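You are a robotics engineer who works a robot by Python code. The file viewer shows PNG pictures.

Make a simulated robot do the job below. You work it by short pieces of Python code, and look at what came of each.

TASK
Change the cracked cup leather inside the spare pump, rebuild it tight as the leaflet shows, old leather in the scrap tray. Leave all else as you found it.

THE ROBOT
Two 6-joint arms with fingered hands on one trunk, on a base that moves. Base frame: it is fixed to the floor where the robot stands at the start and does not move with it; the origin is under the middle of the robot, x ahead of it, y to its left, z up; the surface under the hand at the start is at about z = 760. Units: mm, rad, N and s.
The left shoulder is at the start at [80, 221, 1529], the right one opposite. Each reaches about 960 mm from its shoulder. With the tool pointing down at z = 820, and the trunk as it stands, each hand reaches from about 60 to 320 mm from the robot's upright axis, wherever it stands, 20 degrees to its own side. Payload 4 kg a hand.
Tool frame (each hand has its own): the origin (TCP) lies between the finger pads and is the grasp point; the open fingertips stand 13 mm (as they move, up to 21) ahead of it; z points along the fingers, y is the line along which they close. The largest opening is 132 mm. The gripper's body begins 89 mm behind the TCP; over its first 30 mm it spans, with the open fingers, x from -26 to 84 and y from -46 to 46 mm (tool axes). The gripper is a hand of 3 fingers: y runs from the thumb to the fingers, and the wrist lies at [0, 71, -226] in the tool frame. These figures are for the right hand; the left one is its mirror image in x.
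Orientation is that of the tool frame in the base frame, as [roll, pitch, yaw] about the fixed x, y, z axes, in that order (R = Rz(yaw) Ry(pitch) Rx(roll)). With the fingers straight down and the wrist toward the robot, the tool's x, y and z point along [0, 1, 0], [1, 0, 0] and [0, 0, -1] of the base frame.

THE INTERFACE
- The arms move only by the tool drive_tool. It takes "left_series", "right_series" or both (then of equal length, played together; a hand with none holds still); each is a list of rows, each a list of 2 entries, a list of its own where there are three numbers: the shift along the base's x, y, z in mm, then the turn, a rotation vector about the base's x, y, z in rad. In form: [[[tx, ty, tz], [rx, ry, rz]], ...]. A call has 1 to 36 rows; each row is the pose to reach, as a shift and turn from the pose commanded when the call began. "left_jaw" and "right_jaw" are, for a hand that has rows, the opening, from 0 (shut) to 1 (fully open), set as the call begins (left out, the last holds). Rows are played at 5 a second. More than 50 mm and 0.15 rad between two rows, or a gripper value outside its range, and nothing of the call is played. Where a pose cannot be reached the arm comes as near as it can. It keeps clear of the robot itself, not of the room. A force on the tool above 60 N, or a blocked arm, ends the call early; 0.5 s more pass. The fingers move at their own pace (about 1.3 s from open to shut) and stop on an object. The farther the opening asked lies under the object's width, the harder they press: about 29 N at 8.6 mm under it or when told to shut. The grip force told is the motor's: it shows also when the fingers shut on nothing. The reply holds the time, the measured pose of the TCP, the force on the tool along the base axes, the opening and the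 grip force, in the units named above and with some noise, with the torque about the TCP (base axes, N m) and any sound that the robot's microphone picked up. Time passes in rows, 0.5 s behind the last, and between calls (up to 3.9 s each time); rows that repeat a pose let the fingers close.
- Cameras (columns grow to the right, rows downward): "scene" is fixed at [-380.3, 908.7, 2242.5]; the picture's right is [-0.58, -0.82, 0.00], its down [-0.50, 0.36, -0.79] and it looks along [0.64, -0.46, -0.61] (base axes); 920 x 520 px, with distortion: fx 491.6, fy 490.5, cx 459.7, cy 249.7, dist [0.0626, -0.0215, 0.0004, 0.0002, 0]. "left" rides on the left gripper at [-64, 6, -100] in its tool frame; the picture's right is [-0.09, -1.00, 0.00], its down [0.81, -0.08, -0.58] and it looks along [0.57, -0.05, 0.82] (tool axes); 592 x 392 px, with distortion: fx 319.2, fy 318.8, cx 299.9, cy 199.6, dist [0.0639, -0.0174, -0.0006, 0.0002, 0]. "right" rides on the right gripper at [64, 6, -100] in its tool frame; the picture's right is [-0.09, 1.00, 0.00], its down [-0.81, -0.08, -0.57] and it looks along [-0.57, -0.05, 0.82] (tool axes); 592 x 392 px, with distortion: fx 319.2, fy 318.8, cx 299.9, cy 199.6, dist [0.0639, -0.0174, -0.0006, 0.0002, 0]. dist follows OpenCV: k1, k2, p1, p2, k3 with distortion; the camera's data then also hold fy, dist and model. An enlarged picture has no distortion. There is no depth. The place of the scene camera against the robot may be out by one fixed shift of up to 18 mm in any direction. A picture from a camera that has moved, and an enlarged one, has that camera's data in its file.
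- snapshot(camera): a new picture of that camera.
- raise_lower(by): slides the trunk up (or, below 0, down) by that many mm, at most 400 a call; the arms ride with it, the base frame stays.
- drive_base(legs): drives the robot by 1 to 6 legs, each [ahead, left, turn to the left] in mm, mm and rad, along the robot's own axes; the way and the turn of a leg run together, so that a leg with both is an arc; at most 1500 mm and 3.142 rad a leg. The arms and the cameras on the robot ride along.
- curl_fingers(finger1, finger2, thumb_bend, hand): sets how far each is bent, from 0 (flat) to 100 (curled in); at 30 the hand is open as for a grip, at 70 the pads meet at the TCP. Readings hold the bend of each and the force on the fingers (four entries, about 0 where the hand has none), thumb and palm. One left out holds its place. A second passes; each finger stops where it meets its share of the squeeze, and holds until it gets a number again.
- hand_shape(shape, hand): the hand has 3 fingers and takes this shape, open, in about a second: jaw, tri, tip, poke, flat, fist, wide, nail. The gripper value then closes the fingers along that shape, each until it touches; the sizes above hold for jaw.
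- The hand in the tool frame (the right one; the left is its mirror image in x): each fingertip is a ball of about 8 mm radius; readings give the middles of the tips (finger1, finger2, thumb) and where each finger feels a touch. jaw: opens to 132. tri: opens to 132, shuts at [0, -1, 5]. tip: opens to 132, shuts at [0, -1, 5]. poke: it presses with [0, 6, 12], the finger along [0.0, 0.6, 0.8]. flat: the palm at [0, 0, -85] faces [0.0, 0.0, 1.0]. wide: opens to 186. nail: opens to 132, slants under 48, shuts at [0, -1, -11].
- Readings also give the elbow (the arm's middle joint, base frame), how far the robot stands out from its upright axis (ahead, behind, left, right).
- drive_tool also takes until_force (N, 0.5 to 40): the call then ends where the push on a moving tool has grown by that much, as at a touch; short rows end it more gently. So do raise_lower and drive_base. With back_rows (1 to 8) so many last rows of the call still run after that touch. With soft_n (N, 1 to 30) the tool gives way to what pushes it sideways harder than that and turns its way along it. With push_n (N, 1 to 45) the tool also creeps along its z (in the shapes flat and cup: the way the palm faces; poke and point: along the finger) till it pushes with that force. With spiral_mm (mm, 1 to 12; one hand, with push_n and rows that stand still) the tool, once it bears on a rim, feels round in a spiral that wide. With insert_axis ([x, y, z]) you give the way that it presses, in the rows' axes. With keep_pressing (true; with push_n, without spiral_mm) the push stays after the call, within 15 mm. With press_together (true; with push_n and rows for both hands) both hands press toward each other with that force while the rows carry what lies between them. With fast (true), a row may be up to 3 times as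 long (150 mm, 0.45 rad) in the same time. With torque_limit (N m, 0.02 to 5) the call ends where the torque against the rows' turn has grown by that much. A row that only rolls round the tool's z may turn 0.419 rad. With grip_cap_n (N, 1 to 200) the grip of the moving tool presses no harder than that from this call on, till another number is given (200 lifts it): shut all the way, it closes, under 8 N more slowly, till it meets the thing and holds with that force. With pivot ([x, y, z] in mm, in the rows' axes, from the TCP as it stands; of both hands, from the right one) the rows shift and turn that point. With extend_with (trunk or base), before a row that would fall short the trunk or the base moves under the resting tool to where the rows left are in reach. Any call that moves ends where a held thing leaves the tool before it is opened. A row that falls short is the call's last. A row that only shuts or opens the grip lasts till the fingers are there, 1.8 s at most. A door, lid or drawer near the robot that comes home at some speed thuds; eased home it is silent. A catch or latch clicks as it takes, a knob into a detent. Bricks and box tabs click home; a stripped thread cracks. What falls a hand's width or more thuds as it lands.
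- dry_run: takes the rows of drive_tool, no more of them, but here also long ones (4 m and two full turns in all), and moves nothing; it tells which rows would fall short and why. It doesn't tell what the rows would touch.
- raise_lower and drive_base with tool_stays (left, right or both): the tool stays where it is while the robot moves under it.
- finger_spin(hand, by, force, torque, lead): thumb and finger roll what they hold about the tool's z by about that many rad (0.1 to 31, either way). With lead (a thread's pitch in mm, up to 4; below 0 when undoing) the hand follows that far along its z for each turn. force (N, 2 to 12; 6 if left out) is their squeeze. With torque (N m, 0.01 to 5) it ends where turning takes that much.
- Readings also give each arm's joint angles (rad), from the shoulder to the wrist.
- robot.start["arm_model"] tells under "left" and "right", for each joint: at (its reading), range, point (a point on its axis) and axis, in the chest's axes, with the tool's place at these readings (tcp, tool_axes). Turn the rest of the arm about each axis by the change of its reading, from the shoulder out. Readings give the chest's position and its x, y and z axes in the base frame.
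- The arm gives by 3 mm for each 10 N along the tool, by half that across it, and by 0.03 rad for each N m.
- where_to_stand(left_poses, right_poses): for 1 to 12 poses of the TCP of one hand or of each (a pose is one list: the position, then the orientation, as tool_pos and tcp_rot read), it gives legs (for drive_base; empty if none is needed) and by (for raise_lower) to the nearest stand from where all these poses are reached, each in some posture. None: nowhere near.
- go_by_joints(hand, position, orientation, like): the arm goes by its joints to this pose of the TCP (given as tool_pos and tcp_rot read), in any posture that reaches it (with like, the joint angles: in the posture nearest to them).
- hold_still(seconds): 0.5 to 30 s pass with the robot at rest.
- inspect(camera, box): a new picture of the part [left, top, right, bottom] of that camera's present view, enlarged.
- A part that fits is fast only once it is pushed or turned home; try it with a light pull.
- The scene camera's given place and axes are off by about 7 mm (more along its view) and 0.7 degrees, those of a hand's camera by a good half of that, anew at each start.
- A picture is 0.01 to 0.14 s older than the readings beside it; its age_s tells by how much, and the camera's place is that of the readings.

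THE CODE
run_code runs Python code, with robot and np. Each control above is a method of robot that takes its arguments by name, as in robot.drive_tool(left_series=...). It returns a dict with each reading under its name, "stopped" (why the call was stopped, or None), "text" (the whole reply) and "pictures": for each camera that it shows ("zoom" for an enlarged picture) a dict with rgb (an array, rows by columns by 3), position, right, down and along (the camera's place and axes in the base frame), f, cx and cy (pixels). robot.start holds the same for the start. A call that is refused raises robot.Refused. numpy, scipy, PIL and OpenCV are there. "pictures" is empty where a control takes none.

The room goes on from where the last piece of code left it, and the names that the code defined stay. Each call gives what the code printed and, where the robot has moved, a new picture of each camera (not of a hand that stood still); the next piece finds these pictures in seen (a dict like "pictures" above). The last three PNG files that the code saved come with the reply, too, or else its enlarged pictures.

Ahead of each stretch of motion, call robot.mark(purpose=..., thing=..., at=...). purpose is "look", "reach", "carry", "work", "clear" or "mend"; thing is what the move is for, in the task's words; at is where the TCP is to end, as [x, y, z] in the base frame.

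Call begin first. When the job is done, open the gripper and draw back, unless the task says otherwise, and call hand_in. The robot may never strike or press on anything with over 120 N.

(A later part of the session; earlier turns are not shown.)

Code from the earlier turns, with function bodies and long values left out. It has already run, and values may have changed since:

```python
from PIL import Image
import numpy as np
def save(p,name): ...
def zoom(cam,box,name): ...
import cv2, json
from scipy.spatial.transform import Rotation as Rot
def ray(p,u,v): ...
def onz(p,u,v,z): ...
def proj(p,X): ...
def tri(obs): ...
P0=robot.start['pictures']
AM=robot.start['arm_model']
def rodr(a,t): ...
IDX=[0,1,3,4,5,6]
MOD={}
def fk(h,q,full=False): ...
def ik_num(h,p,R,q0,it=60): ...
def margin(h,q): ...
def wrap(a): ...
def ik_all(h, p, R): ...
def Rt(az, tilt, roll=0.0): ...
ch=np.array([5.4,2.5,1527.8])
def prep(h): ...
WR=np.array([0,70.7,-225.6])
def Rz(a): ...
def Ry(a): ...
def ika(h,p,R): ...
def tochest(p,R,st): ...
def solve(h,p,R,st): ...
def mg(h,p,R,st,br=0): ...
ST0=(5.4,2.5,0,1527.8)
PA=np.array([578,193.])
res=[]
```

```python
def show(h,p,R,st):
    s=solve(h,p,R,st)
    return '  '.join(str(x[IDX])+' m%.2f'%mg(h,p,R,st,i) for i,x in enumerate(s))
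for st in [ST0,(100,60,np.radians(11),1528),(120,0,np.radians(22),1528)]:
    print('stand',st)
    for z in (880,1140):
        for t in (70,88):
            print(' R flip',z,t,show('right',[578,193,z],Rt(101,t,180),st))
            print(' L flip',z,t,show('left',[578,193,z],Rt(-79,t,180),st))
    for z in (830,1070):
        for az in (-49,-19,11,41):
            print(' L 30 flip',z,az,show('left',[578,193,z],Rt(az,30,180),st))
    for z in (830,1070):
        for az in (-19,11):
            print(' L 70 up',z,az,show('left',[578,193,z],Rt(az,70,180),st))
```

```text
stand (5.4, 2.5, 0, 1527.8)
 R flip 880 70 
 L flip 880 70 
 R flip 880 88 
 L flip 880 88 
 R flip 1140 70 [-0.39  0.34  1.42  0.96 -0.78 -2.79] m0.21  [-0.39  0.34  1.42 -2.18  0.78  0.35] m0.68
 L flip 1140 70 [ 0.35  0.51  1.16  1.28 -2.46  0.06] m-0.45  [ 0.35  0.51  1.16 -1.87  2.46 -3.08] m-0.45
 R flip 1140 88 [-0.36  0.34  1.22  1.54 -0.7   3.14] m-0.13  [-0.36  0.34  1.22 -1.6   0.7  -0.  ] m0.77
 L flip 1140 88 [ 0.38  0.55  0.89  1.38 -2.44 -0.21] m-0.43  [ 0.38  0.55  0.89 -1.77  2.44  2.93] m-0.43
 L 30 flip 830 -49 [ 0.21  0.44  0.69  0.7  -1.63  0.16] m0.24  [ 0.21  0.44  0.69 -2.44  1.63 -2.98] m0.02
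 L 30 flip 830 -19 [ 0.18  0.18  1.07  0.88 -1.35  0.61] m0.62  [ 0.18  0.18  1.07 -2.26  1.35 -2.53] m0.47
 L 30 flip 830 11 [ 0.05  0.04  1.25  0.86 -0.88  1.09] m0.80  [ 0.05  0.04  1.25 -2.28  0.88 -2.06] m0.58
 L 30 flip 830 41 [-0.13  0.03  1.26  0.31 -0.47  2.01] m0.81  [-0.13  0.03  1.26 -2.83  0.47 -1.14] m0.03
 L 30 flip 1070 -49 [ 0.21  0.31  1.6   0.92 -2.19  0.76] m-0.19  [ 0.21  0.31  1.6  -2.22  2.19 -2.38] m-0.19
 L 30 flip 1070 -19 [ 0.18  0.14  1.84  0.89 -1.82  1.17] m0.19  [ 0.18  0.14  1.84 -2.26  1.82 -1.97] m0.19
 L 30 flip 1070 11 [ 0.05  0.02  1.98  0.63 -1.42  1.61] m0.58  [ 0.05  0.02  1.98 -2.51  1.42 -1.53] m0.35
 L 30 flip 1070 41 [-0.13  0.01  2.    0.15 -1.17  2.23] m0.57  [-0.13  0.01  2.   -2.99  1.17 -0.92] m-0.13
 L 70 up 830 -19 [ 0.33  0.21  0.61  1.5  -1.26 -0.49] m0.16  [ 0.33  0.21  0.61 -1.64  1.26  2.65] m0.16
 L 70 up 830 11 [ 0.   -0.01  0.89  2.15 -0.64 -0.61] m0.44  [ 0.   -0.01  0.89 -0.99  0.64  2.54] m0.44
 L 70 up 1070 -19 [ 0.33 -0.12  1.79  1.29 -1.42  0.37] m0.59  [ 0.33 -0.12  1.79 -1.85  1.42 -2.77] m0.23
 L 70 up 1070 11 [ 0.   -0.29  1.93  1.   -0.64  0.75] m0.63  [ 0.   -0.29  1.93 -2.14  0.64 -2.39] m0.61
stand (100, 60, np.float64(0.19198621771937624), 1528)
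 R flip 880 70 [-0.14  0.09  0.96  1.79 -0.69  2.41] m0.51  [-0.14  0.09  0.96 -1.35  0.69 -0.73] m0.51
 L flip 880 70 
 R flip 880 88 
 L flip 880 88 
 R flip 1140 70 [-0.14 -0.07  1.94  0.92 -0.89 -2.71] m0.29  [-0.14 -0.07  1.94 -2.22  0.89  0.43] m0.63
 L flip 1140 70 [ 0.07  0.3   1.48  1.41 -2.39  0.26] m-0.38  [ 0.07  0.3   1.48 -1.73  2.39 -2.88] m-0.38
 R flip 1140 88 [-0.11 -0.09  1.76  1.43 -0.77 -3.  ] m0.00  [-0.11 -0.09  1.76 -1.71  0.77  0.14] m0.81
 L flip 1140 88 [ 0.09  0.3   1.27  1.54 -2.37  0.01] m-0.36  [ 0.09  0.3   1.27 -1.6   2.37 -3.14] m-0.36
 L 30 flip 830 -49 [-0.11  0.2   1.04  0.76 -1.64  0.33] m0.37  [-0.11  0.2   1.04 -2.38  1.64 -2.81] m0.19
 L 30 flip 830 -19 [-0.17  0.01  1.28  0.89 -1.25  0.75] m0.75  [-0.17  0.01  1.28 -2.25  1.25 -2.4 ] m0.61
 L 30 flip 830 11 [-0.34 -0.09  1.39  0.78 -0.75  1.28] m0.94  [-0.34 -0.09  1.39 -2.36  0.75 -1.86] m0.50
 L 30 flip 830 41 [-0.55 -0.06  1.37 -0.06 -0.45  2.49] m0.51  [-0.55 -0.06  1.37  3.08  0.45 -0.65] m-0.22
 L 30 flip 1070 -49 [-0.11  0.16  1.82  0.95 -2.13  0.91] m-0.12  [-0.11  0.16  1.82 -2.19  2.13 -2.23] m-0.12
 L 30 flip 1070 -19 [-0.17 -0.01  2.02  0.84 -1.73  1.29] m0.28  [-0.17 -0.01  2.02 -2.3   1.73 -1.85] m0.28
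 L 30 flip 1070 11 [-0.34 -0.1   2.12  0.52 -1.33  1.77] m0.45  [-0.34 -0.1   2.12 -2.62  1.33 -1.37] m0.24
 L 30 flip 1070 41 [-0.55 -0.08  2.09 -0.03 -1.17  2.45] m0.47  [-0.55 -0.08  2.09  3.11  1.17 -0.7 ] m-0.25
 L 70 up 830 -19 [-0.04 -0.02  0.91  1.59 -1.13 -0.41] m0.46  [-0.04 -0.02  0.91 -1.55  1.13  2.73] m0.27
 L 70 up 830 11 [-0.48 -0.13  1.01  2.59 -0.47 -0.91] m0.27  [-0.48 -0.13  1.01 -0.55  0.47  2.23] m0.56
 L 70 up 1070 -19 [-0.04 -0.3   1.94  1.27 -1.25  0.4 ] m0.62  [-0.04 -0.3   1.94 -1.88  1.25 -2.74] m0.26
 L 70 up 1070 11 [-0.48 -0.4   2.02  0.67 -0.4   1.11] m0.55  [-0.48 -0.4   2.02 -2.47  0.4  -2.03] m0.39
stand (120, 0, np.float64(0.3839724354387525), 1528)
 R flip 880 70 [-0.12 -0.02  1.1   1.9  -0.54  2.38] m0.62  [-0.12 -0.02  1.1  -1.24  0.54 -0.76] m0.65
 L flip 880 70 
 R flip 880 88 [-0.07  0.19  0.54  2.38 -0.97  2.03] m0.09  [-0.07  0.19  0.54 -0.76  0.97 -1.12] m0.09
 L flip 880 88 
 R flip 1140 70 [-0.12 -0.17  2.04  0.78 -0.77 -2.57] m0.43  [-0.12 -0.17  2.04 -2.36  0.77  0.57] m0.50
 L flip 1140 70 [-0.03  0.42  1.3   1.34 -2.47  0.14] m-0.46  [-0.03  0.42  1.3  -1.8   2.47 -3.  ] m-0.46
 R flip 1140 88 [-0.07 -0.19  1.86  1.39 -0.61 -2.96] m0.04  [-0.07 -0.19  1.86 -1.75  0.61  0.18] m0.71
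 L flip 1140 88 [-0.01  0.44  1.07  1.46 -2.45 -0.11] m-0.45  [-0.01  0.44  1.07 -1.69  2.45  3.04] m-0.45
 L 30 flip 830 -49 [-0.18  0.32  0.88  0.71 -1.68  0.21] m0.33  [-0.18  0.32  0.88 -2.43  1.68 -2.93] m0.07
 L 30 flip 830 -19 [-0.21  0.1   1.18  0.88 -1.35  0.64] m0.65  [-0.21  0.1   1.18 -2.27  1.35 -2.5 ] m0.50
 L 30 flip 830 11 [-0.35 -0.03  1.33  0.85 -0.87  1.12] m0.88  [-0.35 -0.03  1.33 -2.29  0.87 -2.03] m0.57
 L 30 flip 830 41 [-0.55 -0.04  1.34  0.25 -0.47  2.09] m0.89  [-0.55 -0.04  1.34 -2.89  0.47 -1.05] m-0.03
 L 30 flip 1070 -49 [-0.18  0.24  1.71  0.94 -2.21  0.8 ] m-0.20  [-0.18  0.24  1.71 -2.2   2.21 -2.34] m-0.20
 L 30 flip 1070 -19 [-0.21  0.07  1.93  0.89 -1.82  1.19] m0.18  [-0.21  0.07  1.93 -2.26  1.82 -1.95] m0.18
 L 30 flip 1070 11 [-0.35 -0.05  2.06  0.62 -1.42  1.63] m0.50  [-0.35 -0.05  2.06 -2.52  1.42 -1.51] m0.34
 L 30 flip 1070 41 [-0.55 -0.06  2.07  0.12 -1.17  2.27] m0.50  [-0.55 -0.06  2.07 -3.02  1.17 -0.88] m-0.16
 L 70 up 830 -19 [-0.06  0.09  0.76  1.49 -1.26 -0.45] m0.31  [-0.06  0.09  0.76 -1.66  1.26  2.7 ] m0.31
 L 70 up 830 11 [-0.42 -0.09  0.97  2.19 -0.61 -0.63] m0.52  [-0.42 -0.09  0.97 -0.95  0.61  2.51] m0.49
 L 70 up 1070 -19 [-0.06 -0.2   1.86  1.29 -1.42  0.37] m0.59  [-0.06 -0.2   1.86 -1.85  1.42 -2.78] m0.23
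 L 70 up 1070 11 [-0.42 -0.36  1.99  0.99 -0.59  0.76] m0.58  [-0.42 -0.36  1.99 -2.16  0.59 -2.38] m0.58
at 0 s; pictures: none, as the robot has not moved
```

```python
from scipy.spatial.transform import Slerp
LAST=dict(robot.start); LOG=[]
def upd(r):
    global LAST
    LAST=dict(LAST); LAST.update({k:v for k,v in r.items() if k!='pictures'}); LOG.append({k:v for k,v in r.items() if k!='pictures'}); return r
def cur(h):
    return np.array(LAST[h+'_tool_pos'],float),Rot.from_euler('xyz',LAST[h+'_tcp_rot']).as_matrix()
def stand():
    c=LAST['chest position']; ax=np.array(LAST['chest axes']); return (c[0],c[1],np.arctan2(ax[0][1],ax[0][0]),c[2])
def path(p0,R0,wps,step=35,rstep=0.12,blend=25,ease=True,nmin=2):
    # waypoints (p,R) -> list of poses, corners rounded, eased at both ends
    P=[np.array(p0,float)]+[np.array(w[0],float) for w in wps]; RR=[R0]
    for w in wps: RR.append(RR[-1] if w[1] is None else w[1])
    D=[];Q=[];S=[];s=0
    for i in range(len(P)-1):
        rv=Rot.from_matrix(RR[i+1]@RR[i].T).as_rotvec()
        st=wps[i][2] if len(wps[i])>2 else step
        L=max(np.linalg.norm(P[i+1]-P[i])/st,np.linalg.norm(rv)/rstep,1e-3)
        n=max(2,int(L*20))
        for t in np.linspace(0,1,n,endpoint=False):
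            D.append(P[i]+t*(P[i+1]-P[i]));Q.append(Rot.from_rotvec(rv*t)*Rot.from_matrix(RR[i]));S.append(s+t*L)
        s+=L
    D.append(P[-1]);Q.append(Rot.from_matrix(RR[-1]));S.append(s)
    D=np.array(D);S=np.array(S);sl=Slerp(S,Rot.concatenate(Q))
    n=max(nmin,int(np.ceil(s+(1.0 if ease else 0))))
    v=np.ones(n)
    if ease and n>2: v[0]=v[-1]=0.5
    u=np.minimum(np.cumsum(v)/v.sum()*s,s)
    return [(np.array([np.interp(x,S,D[:,k]) for k in range(3)]),sl(x).as_matrix()) for x in u]
def torows(p0,R0,ps):
    return [[(p-p0).round(3).tolist(),Rot.from_matrix(R@R0.T).as_rotvec().round(5).tolist()] for p,R in ps]
def branch(h): return 0 if LAST[h+'_joint angles'][5]<0 else 1
def check(h,ps,st=None,br=None):
    st=st or stand(); br=branch(h) if br is None else br
    return np.array([mg(h,p,R,st,br) for p,R in ps])
def brief(r,h):
    p,R=cur(h)
    print('t',r['t'],'stop',r['stopped'],'| pos',p,'x',R[:,0].round(3),'z',R[:,2].round(3),'F',LAST[h+'_contact_force'],'T',LAST[h+'_torque'],'w',LAST[h+'_grip_width'],'gf',LAST[h+'_gripper_force'],'ff',LAST[h+'_finger forces'])
    for l in r['text'].split('\n'):
        k=l.split(':')[0]
        if not (k.startswith('left_') or k.startswith('right_') or k in ('t','trunk travel left (down, up)','robot x, y, heading','stands out','chest position','chest axes')): print('   >',l)
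def go(h,wps,jaw=None,hold=0,step=35,rstep=0.12,ease=True,force=False,nmin=2,**kw):
    p0,R0=cur(h); ps=path(p0,R0,wps,step,rstep,ease=ease,nmin=nmin); ps+= [ps[-1]]*hold
    m=check(h,ps)
    if m.min()<0.0 and not force: print('margins',m); raise RuntimeError('joint margin')
    a={h+'_series':torows(p0,R0,ps)}
    if jaw is not None: a[h+'_jaw']=float(np.clip(jaw,0,1))
    r=upd(robot.drive_tool(**a,**kw)); print('rows',len(ps),'min margin %.2f'%m.min()); brief(r,h); return r
p0,R0=cur('left')
wps=[([455,500,990],Rt(25,0)),([480,320,1090],Rt(-25,0))]
ps=path(p0,R0,wps); print(len(ps),check('left',ps))
d=robot.dry_run(left_series=torows(p0,R0,ps)); print(d['text'][:600])
```

```text
18 [0.02 0.03 0.04 0.07 0.09 0.13 0.16 0.2  0.24 0.28 0.29 0.29 0.29 0.29 0.29 0.29 0.29 0.28]
every row is in reach
left fingertips at the last pose, as now bent (base frame): [[437.0, 256.0, 1086.0], [459.0, 246.0, 1086.0], [510.0, 386.0, 1086.0]]
at 0 s; pictures: scene
```

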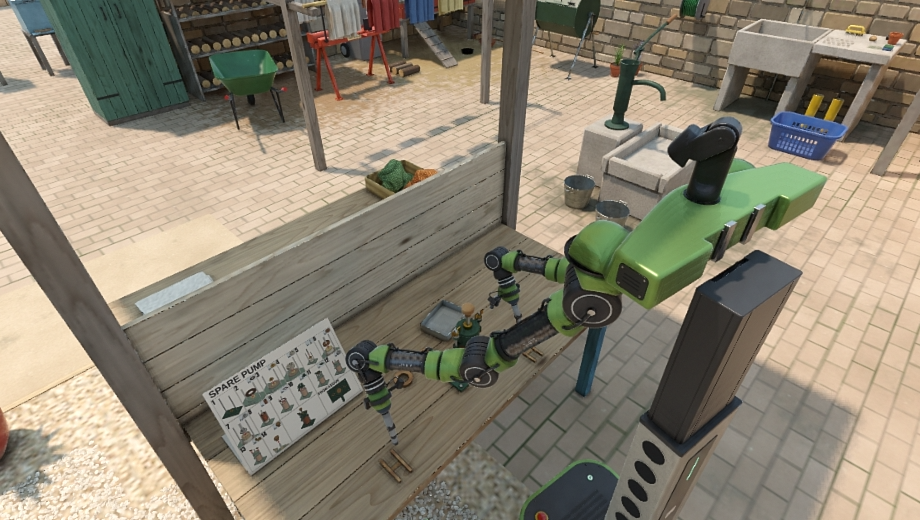

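```python
robot.mark(purpose='reach',thing='pump knob',at=[578,193,1065])
r=go('left',[([448,510,975],Rt(30,0)),([455,365,1045],Rt(-40,0))],rstep=0.135)
PA1=r['pictures']
za=zoom('left',[170,150,450,392],'z1.png')
```

```text
rows 18 min margin 0.03
t 4.2 stop None | pos [ 455.1  363.3 1044.2] x [ 0.77 -0.64  0.  ] z [ 0.  0. -1.] F [0.5, -0.1, -0.3] T [0.0, -0.03, -0.01] w 131.6 gf 0.0 ff [0.0, 0.0, 0.0, 0.0, 0.0, 0.0]
   > left joints allow a turn about the tool's z of: [0.349, -1.047]
at 4 s; pictures: scene, left, z1.png
```

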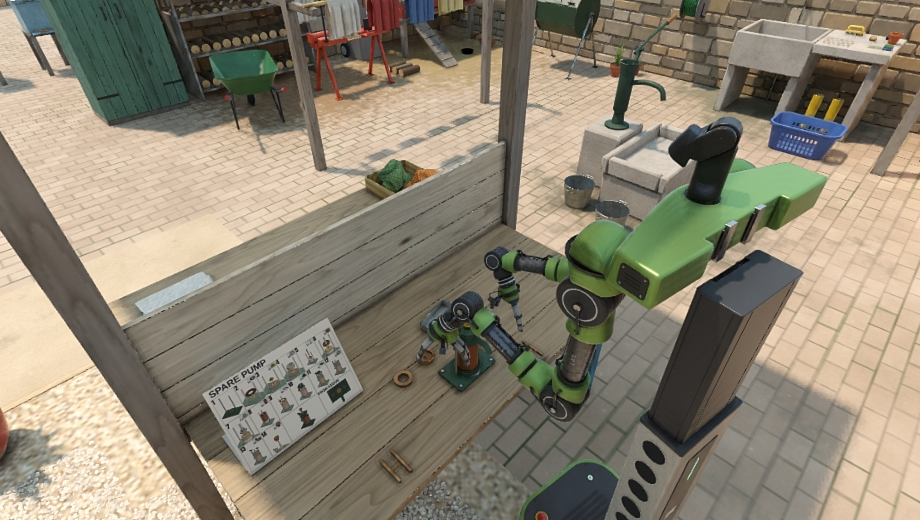

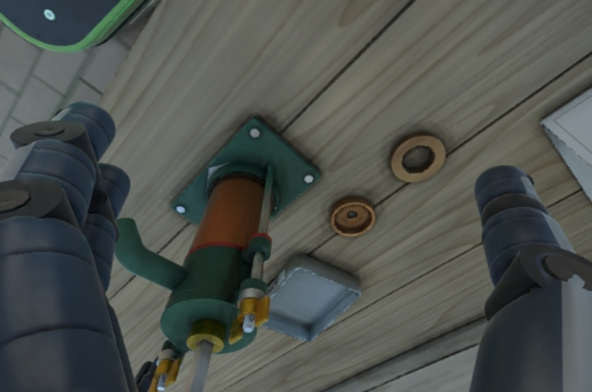

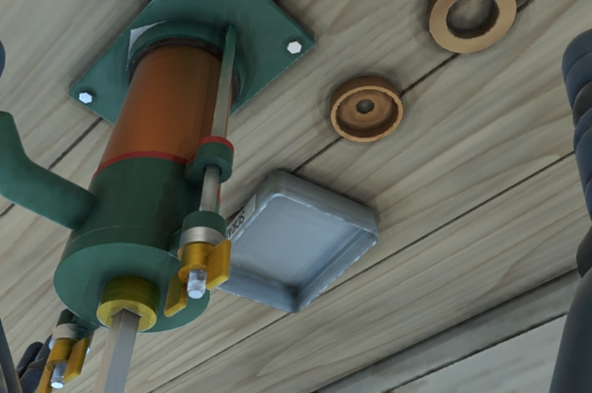

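```python
def flip(p):
    q=dict(p); H,W=p['rgb'].shape[:2]
    q['rgb']=np.ascontiguousarray(p['rgb'][::-1,::-1]); q['right']=-np.array(p['right']); q['down']=-np.array(p['down']); q['cx']=W-1-p['cx']; q['cy']=H-1-p['cy']; return q
def upscale(p,s):
    q=dict(p); q['rgb']=cv2.resize(np.asarray(p['rgb']),None,fx=s,fy=s,interpolation=cv2.INTER_CUBIC); q['f']=p['f']*s; q['cx']=(p['cx']+.5)*s-.5; q['cy']=(p['cy']+.5)*s-.5
    if 'fy' in q: q['fy']=p['fy']*s
    return q
def zm(cam,box,name=None,s=None,gain=1.0):
    p=robot.inspect(camera=cam,box=[int(round(b)) for b in box])['pictures']['zoom']
    if cam!='scene':
        if np.array(p['down'])[2]>0: p=flip(p)
        p=upscale(p,s or 1.5)
    if gain!=1: p['rgb']=np.clip(p['rgb']*float(gain),0,255).astype(np.uint8)
    if name: save(p,name)
    return p
A1=zm('left',[135,260,305,385],'z1.png',gain=1.3)
A2=zm('left',[165,105,335,230],'z2.png',gain=1.3)
A3=zm('left',[310,125,460,245],'z3.png',gain=1.3)
A4=zm('left',[100,190,290,310])
```

```text
at 4 s; pictures: z1.png, z2.png, z3.png
```

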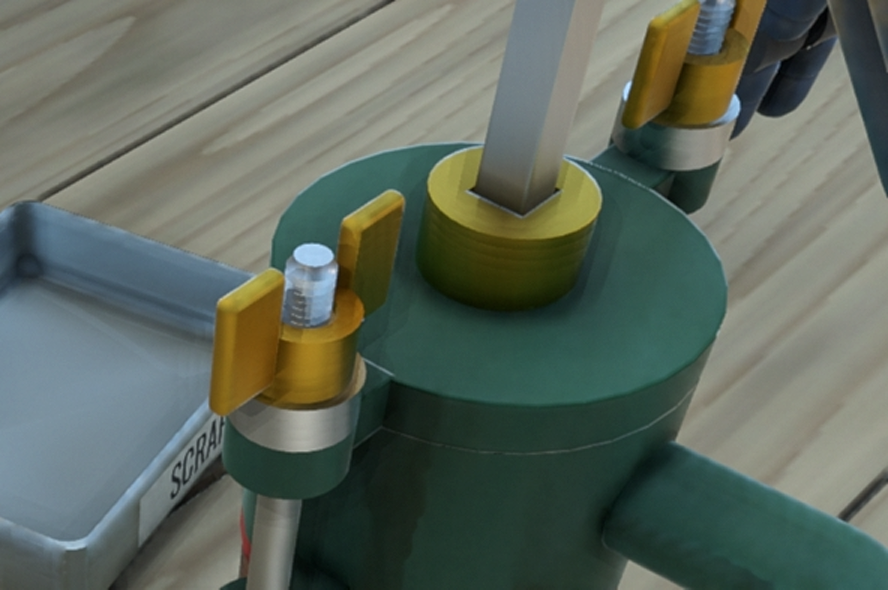

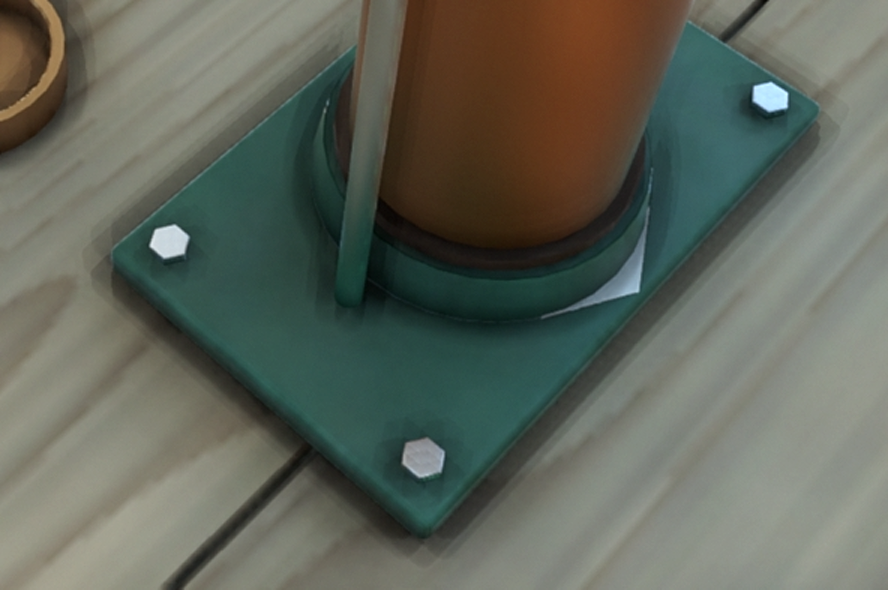

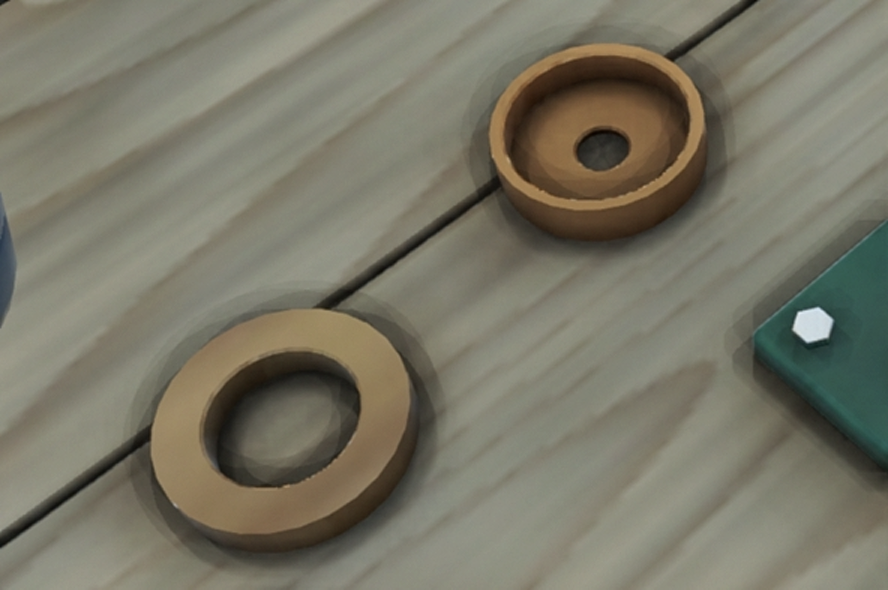

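```python
S1=zm('scene',[425,335,505,395],'z1.png',gain=1.2)
S2=zm('scene',[385,340,455,392],'z2.png',gain=1.2)
save(A4,'z3.png')
```

```text
at 4 s; pictures: z1.png, z2.png, z3.png
```

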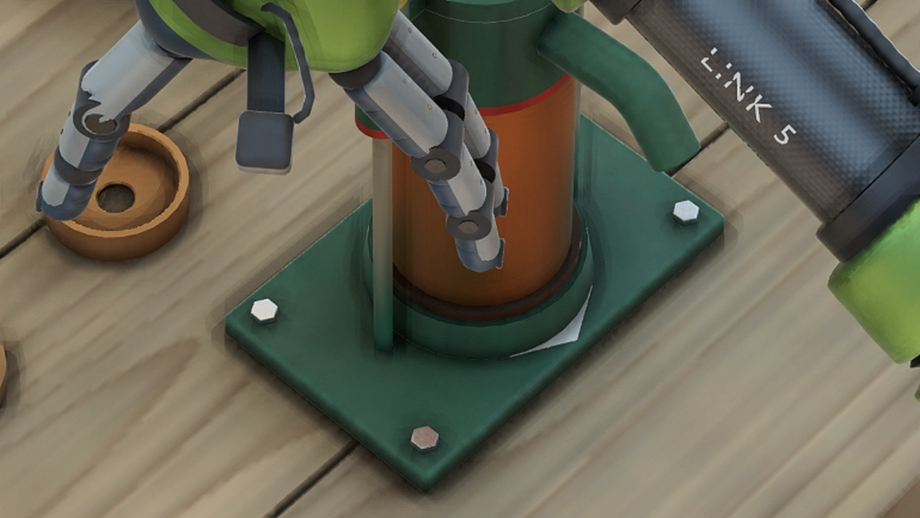

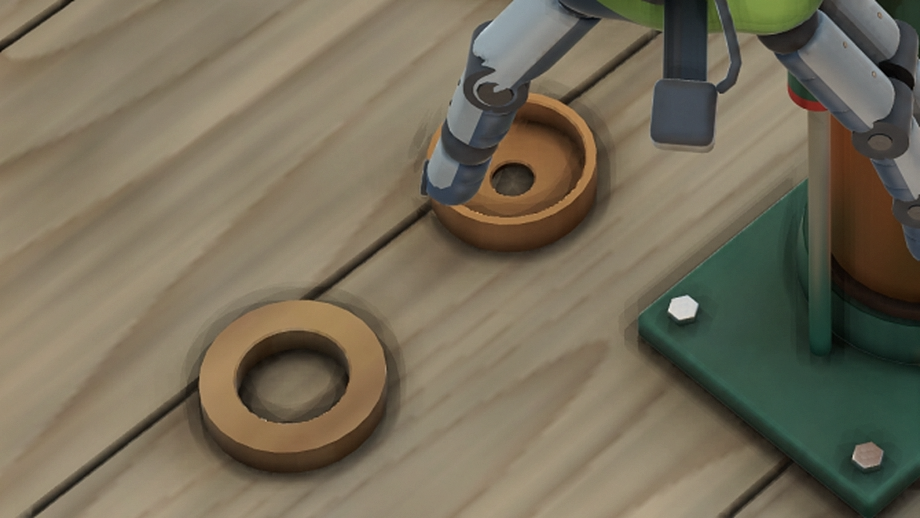

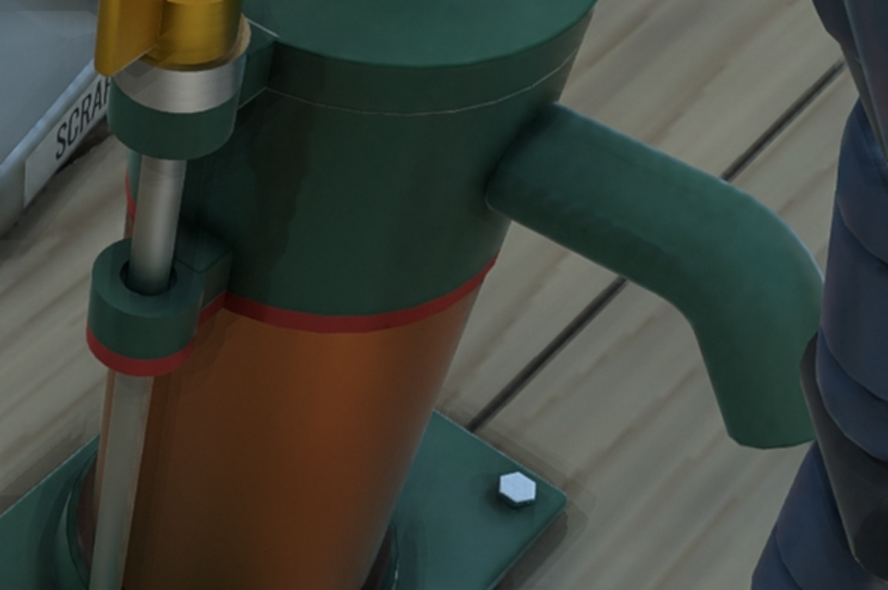

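```python
bA=[(169,241),(423,457),(769,97)]; bS=[(264,309),(425,437),(685,210)]
for z in (768,772,776):
    a=[onz(A2,u,v,z) for u,v in bA]; s=[onz(S1,u,v,z) for u,v in bS]
    print(z,'hand c',(a[0]+a[2])/2,np.linalg.norm(a[0]-a[1]).round(1),np.linalg.norm(a[2]-a[1]).round(1),np.degrees(np.arctan2(*(a[1]-a[2])[1::-1])).round(1),'| scene c',(s[0]+s[2])/2,np.linalg.norm(s[0]-s[1]).round(1),np.linalg.norm(s[2]-s[1]).round(1),np.degrees(np.arctan2(*(s[1]-s[2])[1::-1])).round(1))
def onaxis(p,u,v,xy):
    o,d=ray(p,u,v); t=((np.array(xy)-o[:2])@d[:2])/(d[:2]@d[:2]); X=o+t*d; return X,round(float(np.linalg.norm(X[:2]-xy)),1)
a=[onz(A2,u,v,772) for u,v in bA]; C=(a[0]+a[2])[:2]/2
print('tie foot',onz(A2,350,298,768)); TL=onz(A2,350,298,768)[:2]
print('gland top',onaxis(A1,515,192,C),'tie top',onaxis(A1,314,255,TL))
print('leather',onz(A3,598,127,776),'ring',onz(A3,282,420,772))
```

```text
768 hand c [565.9 190.9 768. ] 95.6 166.8 100.9 | scene c [577.43 194.94 768.  ] 95.1 165.0 101.0
772 hand c [564.14 193.15 772.  ] 94.5 165.0 100.9 | scene c [574.83 196.87 772.  ] 94.8 164.5 101.0
776 hand c [562.38 195.41 776.  ] 93.5 163.2 100.9 | scene c [572.23 198.81 776.  ] 94.6 164.1 101.0
tie foot [552.25 250.23 768.  ]
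gland top (array([564.75, 193.63, 991.44]), 0.8) tie top (array([ 553.49,  251.48, 1006.42]), 1.8)
leather [686.69 298.81 776.  ] ring [650.33 415.51 772.  ]
at 4 s; pictures: none, as the robot has not moved
```

```python
r=upd(robot.hand_shape(shape='tip',hand='left')); print(r['text'])
r=go('left',[([495,305,1105],Rt(-40,0)),([563,194,1120],Rt(-40,0))],jaw=0.55)
print(r['left_fingertips'],r['left_bend'],r['left_joint angles'])
```

```text
t: 5.1
left_tool_pos: [453.8, 363.7, 1043.8]
left_tcp_rot: [-3.141, -0.003, -0.697]
left_contact_force: [-0.5, -1.0, 0.0]
left_torque: [-0.01, 0.02, 0.0]
left_grip_width: 131.6
left_gripper_force: 0.2
left_shape: tip
left_bend: [30.0, 30.0, 30.0]
left_finger forces: [0.1, 0.0, 0.0, 0.0, 0.1, 0.0]
left_fingertips: [[-12.4, 73.3, 4.9], [11.6, 74.5, 5.6], [0.1, -75.2, 3.5]]
left_joint angles: [0.265, -0.063, 0.0, 2.098, -0.377, -1.436, -2.599]
left_elbow: [93.3, 226.2, 1151.3]
right_tool_pos: [560.0, 13.7, 932.7]
right_tcp_rot: [-3.139, 0.003, 1.57]
right_contact_force: [0.2, 1.0, -0.3]
right_torque: [0.0, 0.0, -0.01]
right_grip_width: 131.9
right_gripper_force: 0.0
right_shape: jaw
right_bend: [30.0, 30.0, 30.0]
right_finger forces: [0.1, 0.0, 0.1, 0.1, 0.1, 0.0]
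right_fingertips: [[11.2, 73.8, 4.6], [-12.2, 74.2, 5.6], [-0.1, -76.0, 4.5]]
right_joint angles: [-0.403, 0.689, 0.0, 0.686, 0.283, -2.018, 0.442]
right_elbow: [325.3, -114.2, 1265.5]
trunk travel left (down, up): [-781.0, 59.0]
robot x, y, heading: [3.4, -1.0, 0.0]
stands out: [696.0, 290.0, 436.0, 314.0]
chest position: [3.3, 0.8, 1528.7]
chest axes: [[1.0, 0.0, -0.0025], [0.0, 1.0, -0.0009], [0.0025, 0.0009, 1.0]]
rows 8 min margin 0.26
t 8.1 stop None | pos [ 563.1  193.1 1119.8] x [ 0.76 -0.65 -0.01] z [-0.01  0.   -1.  ] F [0.4, 0.5, -0.7] T [-0.04, 0.02, -0.03] w 71.9 gf 0.1 ff [0.0, 0.1, 0.0, 0.0, 0.0, 0.0]
   > left joints allow a turn about the tool's z of: [0.698, -0.349]
[[-12.1, 43.7, 5.2], [12.1, 43.5, 5.0], [-0.2, -45.1, 3.5]] [48.0, 48.0, 48.0] [-0.188, 0.286, 0.0, 1.904, -0.611, -1.763, -2.335]
at 8 s; pictures: scene, left
```

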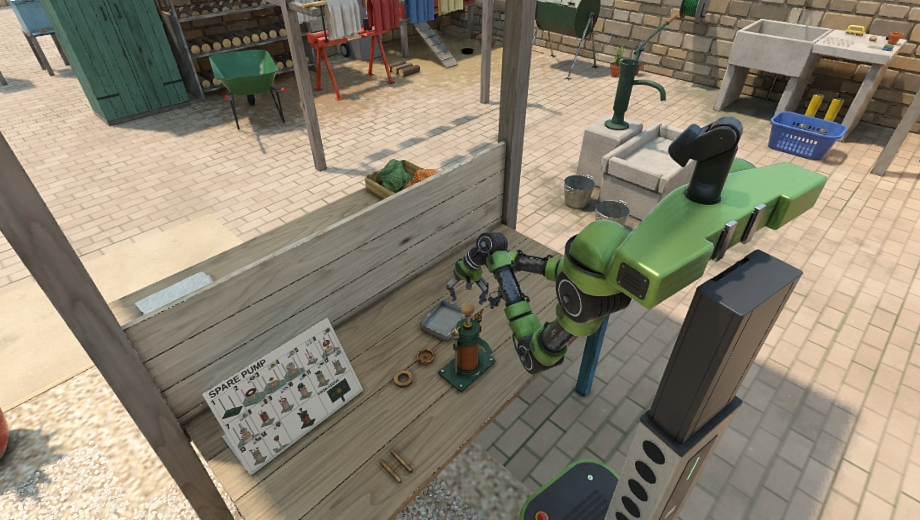

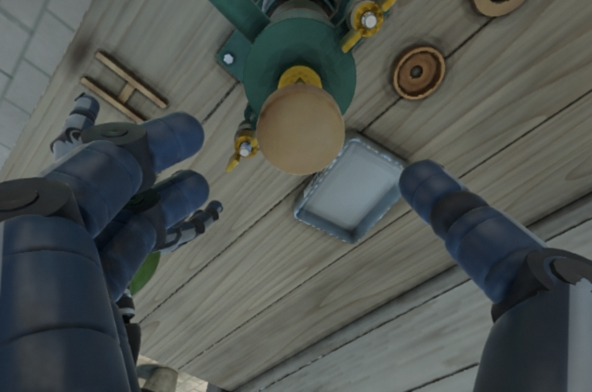

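```python
B0=r['pictures']['left']
B1=zm('left',[205,0,405,185],'z1.png',s=2,gain=1.3)
S3=zm('scene',[430,298,510,395],'z2.png',gain=1.2)
S4=zm('scene',[445,298,495,345],'z3.png',gain=1.2)
S5=zm('scene',[445,335,495,385])
B2=zm('left',[330,0,530,120],s=2,gain=1.3)
```

```text
Traceback (most recent call last):
  File "code16", line 2, in <module>
    B0=r['pictures']['left']
       ~~~~~~~~~~~~~^^^^^^^^
KeyError: 'left'
at 8 s; pictures: none, as the robot has not moved
```

```python
print(r['pictures'].keys(), seen.keys())
B0=seen['left']
B1=zm('left',[205,0,405,185],'z1.png',s=2,gain=1.3)
S3=zm('scene',[430,298,510,395],'z2.png',gain=1.2)
S4=zm('scene',[445,298,495,345],'z3.png',gain=1.2)
S5=zm('scene',[445,335,495,385])
B2=zm('left',[330,0,530,120],s=2,gain=1.3)
```

```text
dict_keys([]) dict_keys(['scene', 'right', 'left'])
at 8 s; pictures: z1.png, z2.png, z3.png
```

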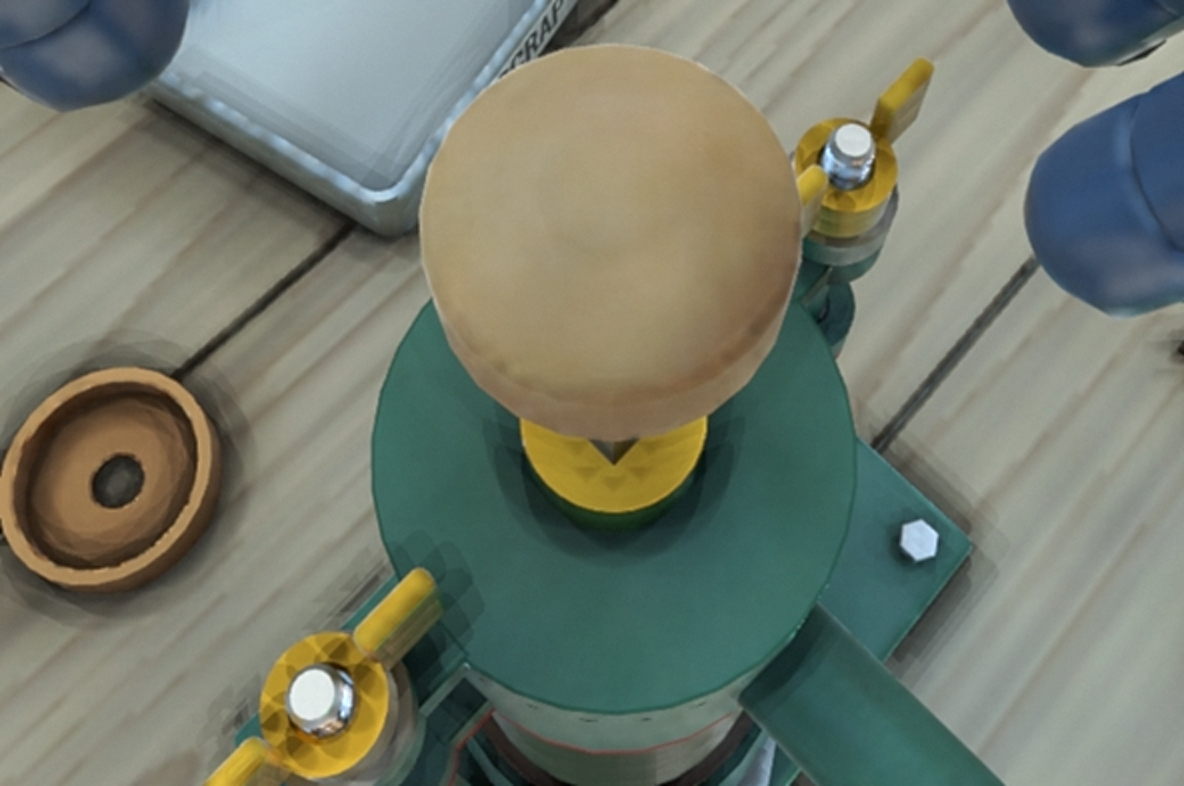

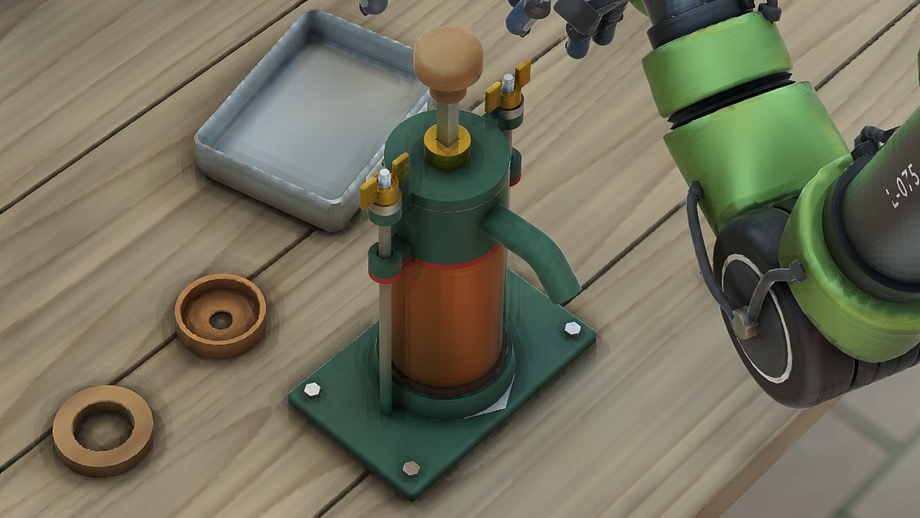

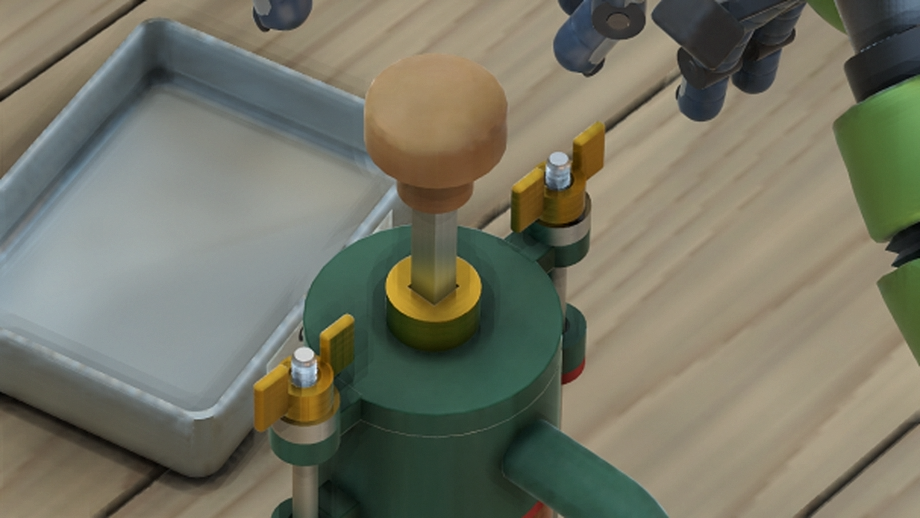

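```python
print('tieL',tri([(A1,314,255),(B1,312,692)]))
print('bolt',tri([(A2,769,97),(B1,919,539)]))
print('gland',tri([(A1,515,193),(B1,613,424)]))
print('leather top',tri([(A3,597,126),(B1,107,476)]))
print('scene tieL',tri([(S4,304,354),(B1,312,692)]),'tieR',tri([(S4,558,158),(B1,852,140)]))
for z in (1004,1006,1008): 
    a,b=onz(B1,312,692,z),onz(B1,852,140,z); print(z,a,b,np.linalg.norm(a-b).round(1),(a+b)/2,np.degrees(np.arctan2(*(a-b)[1::-1])).round(1))
    a,b=onz(S4,304,354,z),onz(S4,558,158,z); print('  S',a,b,np.linalg.norm(a-b).round(1),(a+b)/2,np.degrees(np.arctan2(*(a-b)[1::-1])).round(1))
```

```text
tieL (array([ 553.76,  250.38, 1005.62]), [0.62, 0.62])
bolt (array([532.42, 102.85, 772.3 ]), [0.96, 0.96])
gland (array([563.17, 194.07, 991.89]), [0.94, 0.94])
leather top (array([689.48, 297.38, 772.12]), [0.76, 0.76])
scene tieL (array([ 556.43,  253.07, 1009.1 ]), [5.04, 5.04]) tieR (array([ 570.21,  147.3 , 1024.78]), [3.79, 3.79])
1004 [ 553.58  250.15 1004.  ] [ 575.52  134.26 1004.  ] 118.0 [ 564.55  192.2  1004.  ] 100.7
  S [ 564.79  253.12 1004.  ] [ 586.86  138.45 1004.  ] 116.8 [ 575.82  195.79 1004.  ] 100.9
1006 [ 553.18  249.96 1006.  ] [ 574.92  135.14 1006.  ] 116.9 [ 564.05  192.55 1006.  ] 100.7
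  S [ 563.26  254.18 1006.  ] [ 585.3  139.7 1006. ] 116.6 [ 574.28  196.94 1006.  ] 100.9
1008 [ 552.78  249.77 1008.  ] [ 574.32  136.02 1008.  ] 115.8 [ 563.55  192.89 1008.  ] 100.7
  S [ 561.73  255.24 1008.  ] [ 583.73  140.94 1008.  ] 116.4 [ 572.73  198.09 1008.  ] 100.9
at 8 s; pictures: none, as the robot has not moved
```

```python
C=np.array([563.7,192.9]); AZ=np.radians(100.8); U=np.array([np.cos(AZ),np.sin(AZ)]); TL=C+58*U; TR=C-58*U
SO=np.array([9.3,5.1])
def draw(p,items,name,col=(255,0,0)):
    im=np.ascontiguousarray(p['rgb']).copy()
    for it in items:
        c,rad=it[:2]; t=np.linspace(0,2*np.pi,49)
        if len(it)>2: Rr=it[2]
        else: Rr=np.eye(3)
        X=np.array(c)+ (np.stack([np.cos(t),np.sin(t),0*t],1)*rad)@Rr.T
        for u,v in proj(p,X): 
            if abs(u)<5000 and abs(v)<5000: cv2.circle(im,(int(round(u)),int(round(v))),1,col,-1)
    Image.fromarray(im).save(name)
def fitc(p,pts,z=None,rad=None,c0=None):
    from scipy.optimize import least_squares
    def res(x):
        zz=z if z is not None else x[2]; rr=rad if rad is not None else x[2]
        return [np.linalg.norm(onz(p,u,v,zz)[:2]-x[:2])-rr for u,v in pts]
    z0=z if z is not None else c0
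    m=np.mean([onz(p,u,v,z0) for u,v in pts],0)
    s=least_squares(res,[m[0],m[1],20 if z is not None else z0]); return s.x,np.abs(s.fun).max().round(2)
def fitzr(p,pts,c):
    from scipy.optimize import least_squares
    z0=onaxis(p,*np.mean(pts,0),c)[0][2]
    s=least_squares(lambda x:[np.linalg.norm(onz(p,u,v,x[0])[:2]-c)-x[1] for u,v in pts],[z0,20]); return s.x,np.abs(s.fun).max().round(2)
print('knob top',onaxis(B1,611,222,C),onaxis(S4,436,100,C+SO),np.linalg.norm(onz(B1,420,222,1074)-onz(B1,802,222,1074)))
print('cover top',fitzr(B1,[(372,455),(857,460),(610,712),(430,300),(480,672),(810,615)],C),fitzr(A1,[(272,255),(727,290),(540,405),(440,143),(393,376)],C))
print('knob rim low',fitzr(S4,[(365,140),(436,188),(506,145)],C+SO),'neck low',fitzr(S4,[(399,192),(436,213),(472,192)],C+SO))
print('gasket top',fitzr(A4,[(228,293),(345,316),(430,300),(497,253)],C),'bottom',fitzr(A4,[(226,307),(345,332),(430,316),(492,272)],C))
print('cover bottom',fitzr(A4,[(268,90),(420,114),(520,92),(575,52)],C))
print('barrel bottom',fitzr(A2,[(384,205),(440,237),(505,248),(580,222),(625,175)],C),'foot gasket',fitzr(A2,[(375,225),(430,258),(505,271),(595,240),(640,185)],C))
print('wing tips',[onz(B1,u,v,1009) for u,v in [(428,574),(928,60)]])
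print('nut top',fitzr(A1,[(279,340),(320,344),(363,312)],TL),'nut bottom',fitzr(A1,[(258,396),(305,405),(352,378)],TL),'washer top',fitzr(A1,[(255,403),(305,410),(364,378)],TL),'washer bottom',fitzr(A1,[(228,415),(295,452),(353,425)],TL),'ear bottom',fitzr(A1,[(223,460),(285,499),(347,470)],TL))
print('wing top outer',tri([(A1,398,192),(B1,428,574)]), 'wing low', onaxis(A1,216,412,TL+22*np.array([np.cos(np.radians(102)),np.sin(np.radians(102))])))
print('spout tip',[onz(S3,566,297,z)-np.r_[SO,0] for z in (880,900,920)],[onz(A4,772,440,z) for z in (880,900,920)])
print('spout root',onaxis(A4,520,160,C+41*np.array([-U[1],U[0]])))
```

```text
knob top (array([ 563.7 ,  192.9 , 1069.48]), 0.0) (array([ 572.89,  197.85, 1074.8 ]), 0.2) 42.944267016899715
cover top (array([977.55,  41.07]), np.float64(0.61)) (array([977.88,  40.81]), np.float64(1.5))
knob rim low (array([1058.92,   21.74]), np.float64(0.28)) neck low (array([1037.81,   11.59]), np.float64(0.38))
gasket top (array([915.96,  39.56]), np.float64(0.89)) bottom (array([912.38,  40.42]), np.float64(0.4))
cover bottom (array([966.37,  39.21]), np.float64(0.84))
barrel bottom (array([789.61,  38.96]), np.float64(1.69)) foot gasket (array([785.74,  43.94]), np.float64(1.26))
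wing tips [array([ 556.36,  229.4 , 1009.  ]), array([ 578.28,  115.47, 1009.  ])]
nut top (array([995.5 ,   7.82]), np.float64(0.87)) nut bottom (array([983.94,   7.97]), np.float64(1.47)) washer top (array([984.25,   9.74]), np.float64(1.46)) washer bottom (array([977.4 ,  10.69]), np.float64(1.67)) ear bottom (array([967.44,  10.77]), np.float64(1.53))
wing top outer (array([ 557.54,  229.92, 1006.97]), [0.89, 0.89]) wing low (array([548.93, 272.16, 989.58]), 1.0)
spout tip [array([489.27, 148.22, 880.  ]), array([476.37, 159.31, 900.  ]), array([463.47, 170.4 , 920.  ])] [array([471.84, 134.64, 880.  ]), array([466.47, 155.04, 900.  ]), array([461.09, 175.44, 920.  ])]
spout root (array([524.96, 186.09, 946.74]), 1.8)
at 8 s; pictures: none, as the robot has not moved
```

```python
def azr(h,p,st,br=0,m0=0.03):
    ok=[az for az in range(-180,180,2) if mg(h,p,Rt(az,0),st,br)>m0]
    segs=[];
    for a in ok:
        if segs and a-segs[-1][1]==2: segs[-1][1]=a
        else: segs.append([a,a])
    return segs
for dx in (0,-60,-100):
  for z in (1528,1585):
    st=(4+dx,1,0,z)
    print(dx,z,'knob',azr('left',[*C,1069],st),'nutL',azr('left',[*TL,1005],st),'nutR',azr('left',[*TR,1005],st),'| R knob',azr('right',[*C,1069],st),'nutR',azr('right',[*TR,1005],st))
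```

```text
0 1528 knob [[-180, -104], [-82, -4], [178, 178]] nutL [[-180, -96], [-78, 14], [172, 178]] nutR [[-180, -108], [-90, 4], [156, 178]] | R knob [[-168, -58], [-40, 68]] nutR [[-174, -62], [-46, 66]]
0 1585 knob [[-180, -102], [-84, 8], [166, 178]] nutL [[-180, -94], [-78, 28], [158, 178]] nutR [[-180, -108], [-92, 20], [140, 178]] | R knob [[-148, -58], [-40, 48]] nutR [[-148, -62], [-46, 40]]
-60 1528 knob [[-180, -102], [-82, 4], [170, 178]] nutL [[-180, -96], [-78, 22], [164, 178]] nutR [[-180, -108], [-90, 18], [144, 178]] | R knob [[-132, -62], [-44, 26]] nutR [[-134, -66], [-50, 20]]
-60 1585 knob [[-180, -102], [-84, 18], [156, 178]] nutL [[-180, -94], [-78, 44], [142, 178]] nutR [[-180, -106], [-90, 44], [118, 178]] | R knob [[-112, -60], [-44, 6]] nutR [[-108, -64], [-50, -6]]
-100 1528 knob [[-180, -102], [-82, 12], [162, 178]] nutL [[-180, -96], [-78, 34], [152, 178]] nutR [[-180, -106], [-90, 32], [132, 178]] | R knob [[-106, -62], [-46, -4]] nutR [[-106, -66], [-52, -12]]
-100 1585 knob [[-180, -102], [-84, 32], [142, 178]] nutL [[-180, -94], [-80, 40], [146, 178]] nutR [[-180, -106], [-90, 4], [160, 178]] | R knob [[-78, -62], [-48, -32]] nutR []
at 8 s; pictures: none, as the robot has not moved
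```

```python
def yv(az): return Rt(az,0)[:,1]
pk=np.r_[C,1069]+1.5*yv(-40)
r=go('left',[(pk,Rt(-40,0))],jaw=52/132,step=20)
K0=zm('left',[220,120,390,270],'z1.png',gain=1.3)
robot.mark(purpose='work',thing='pump knob',at=[564,193,1075])
r=upd(robot.finger_spin(hand='left',by=-3.14,force=10,lead=-2.0)); brief(r,'left'); print(r['left_joint angles'])
K1=zm('left',[220,120,390,270],'z2.png',gain=1.3)
S6=zm('scene',[445,298,495,345],'z3.png',gain=1.2)
```

```text
rows 4 min margin 0.28
t 9.5 stop None | pos [ 562.3  191.1 1071. ] x [ 0.77 -0.64  0.  ] z [-0. -0. -1.] F [0.5, -0.3, -0.4] T [0.03, 0.0, -0.02] w 50.6 gf 0.1 ff [0.0, 0.0, 0.0, 0.0, 0.1, 0.0]
   > left joints allow a turn about the tool's z of: [0.698, -0.524]
t 64.4 stop None | pos [ 562.8  188.5 1071.9] x [ 0.86 -0.51  0.01] z [-0.01 -0.02 -1.  ] F [0.0, 0.2, -0.1] T [0.03, 0.02, 0.02] w 46.0 gf 0.1 ff [0.0, 0.0, 0.0, 0.1, 0.0, 0.0]
   > fingers rolled: -3.142
   > strokes: 6
[-0.197, 0.255, 0.0, 1.798, -0.642, -1.74, -2.119]
at 64 s; pictures: scene, left, z1.png, z2.png, z3.png
```

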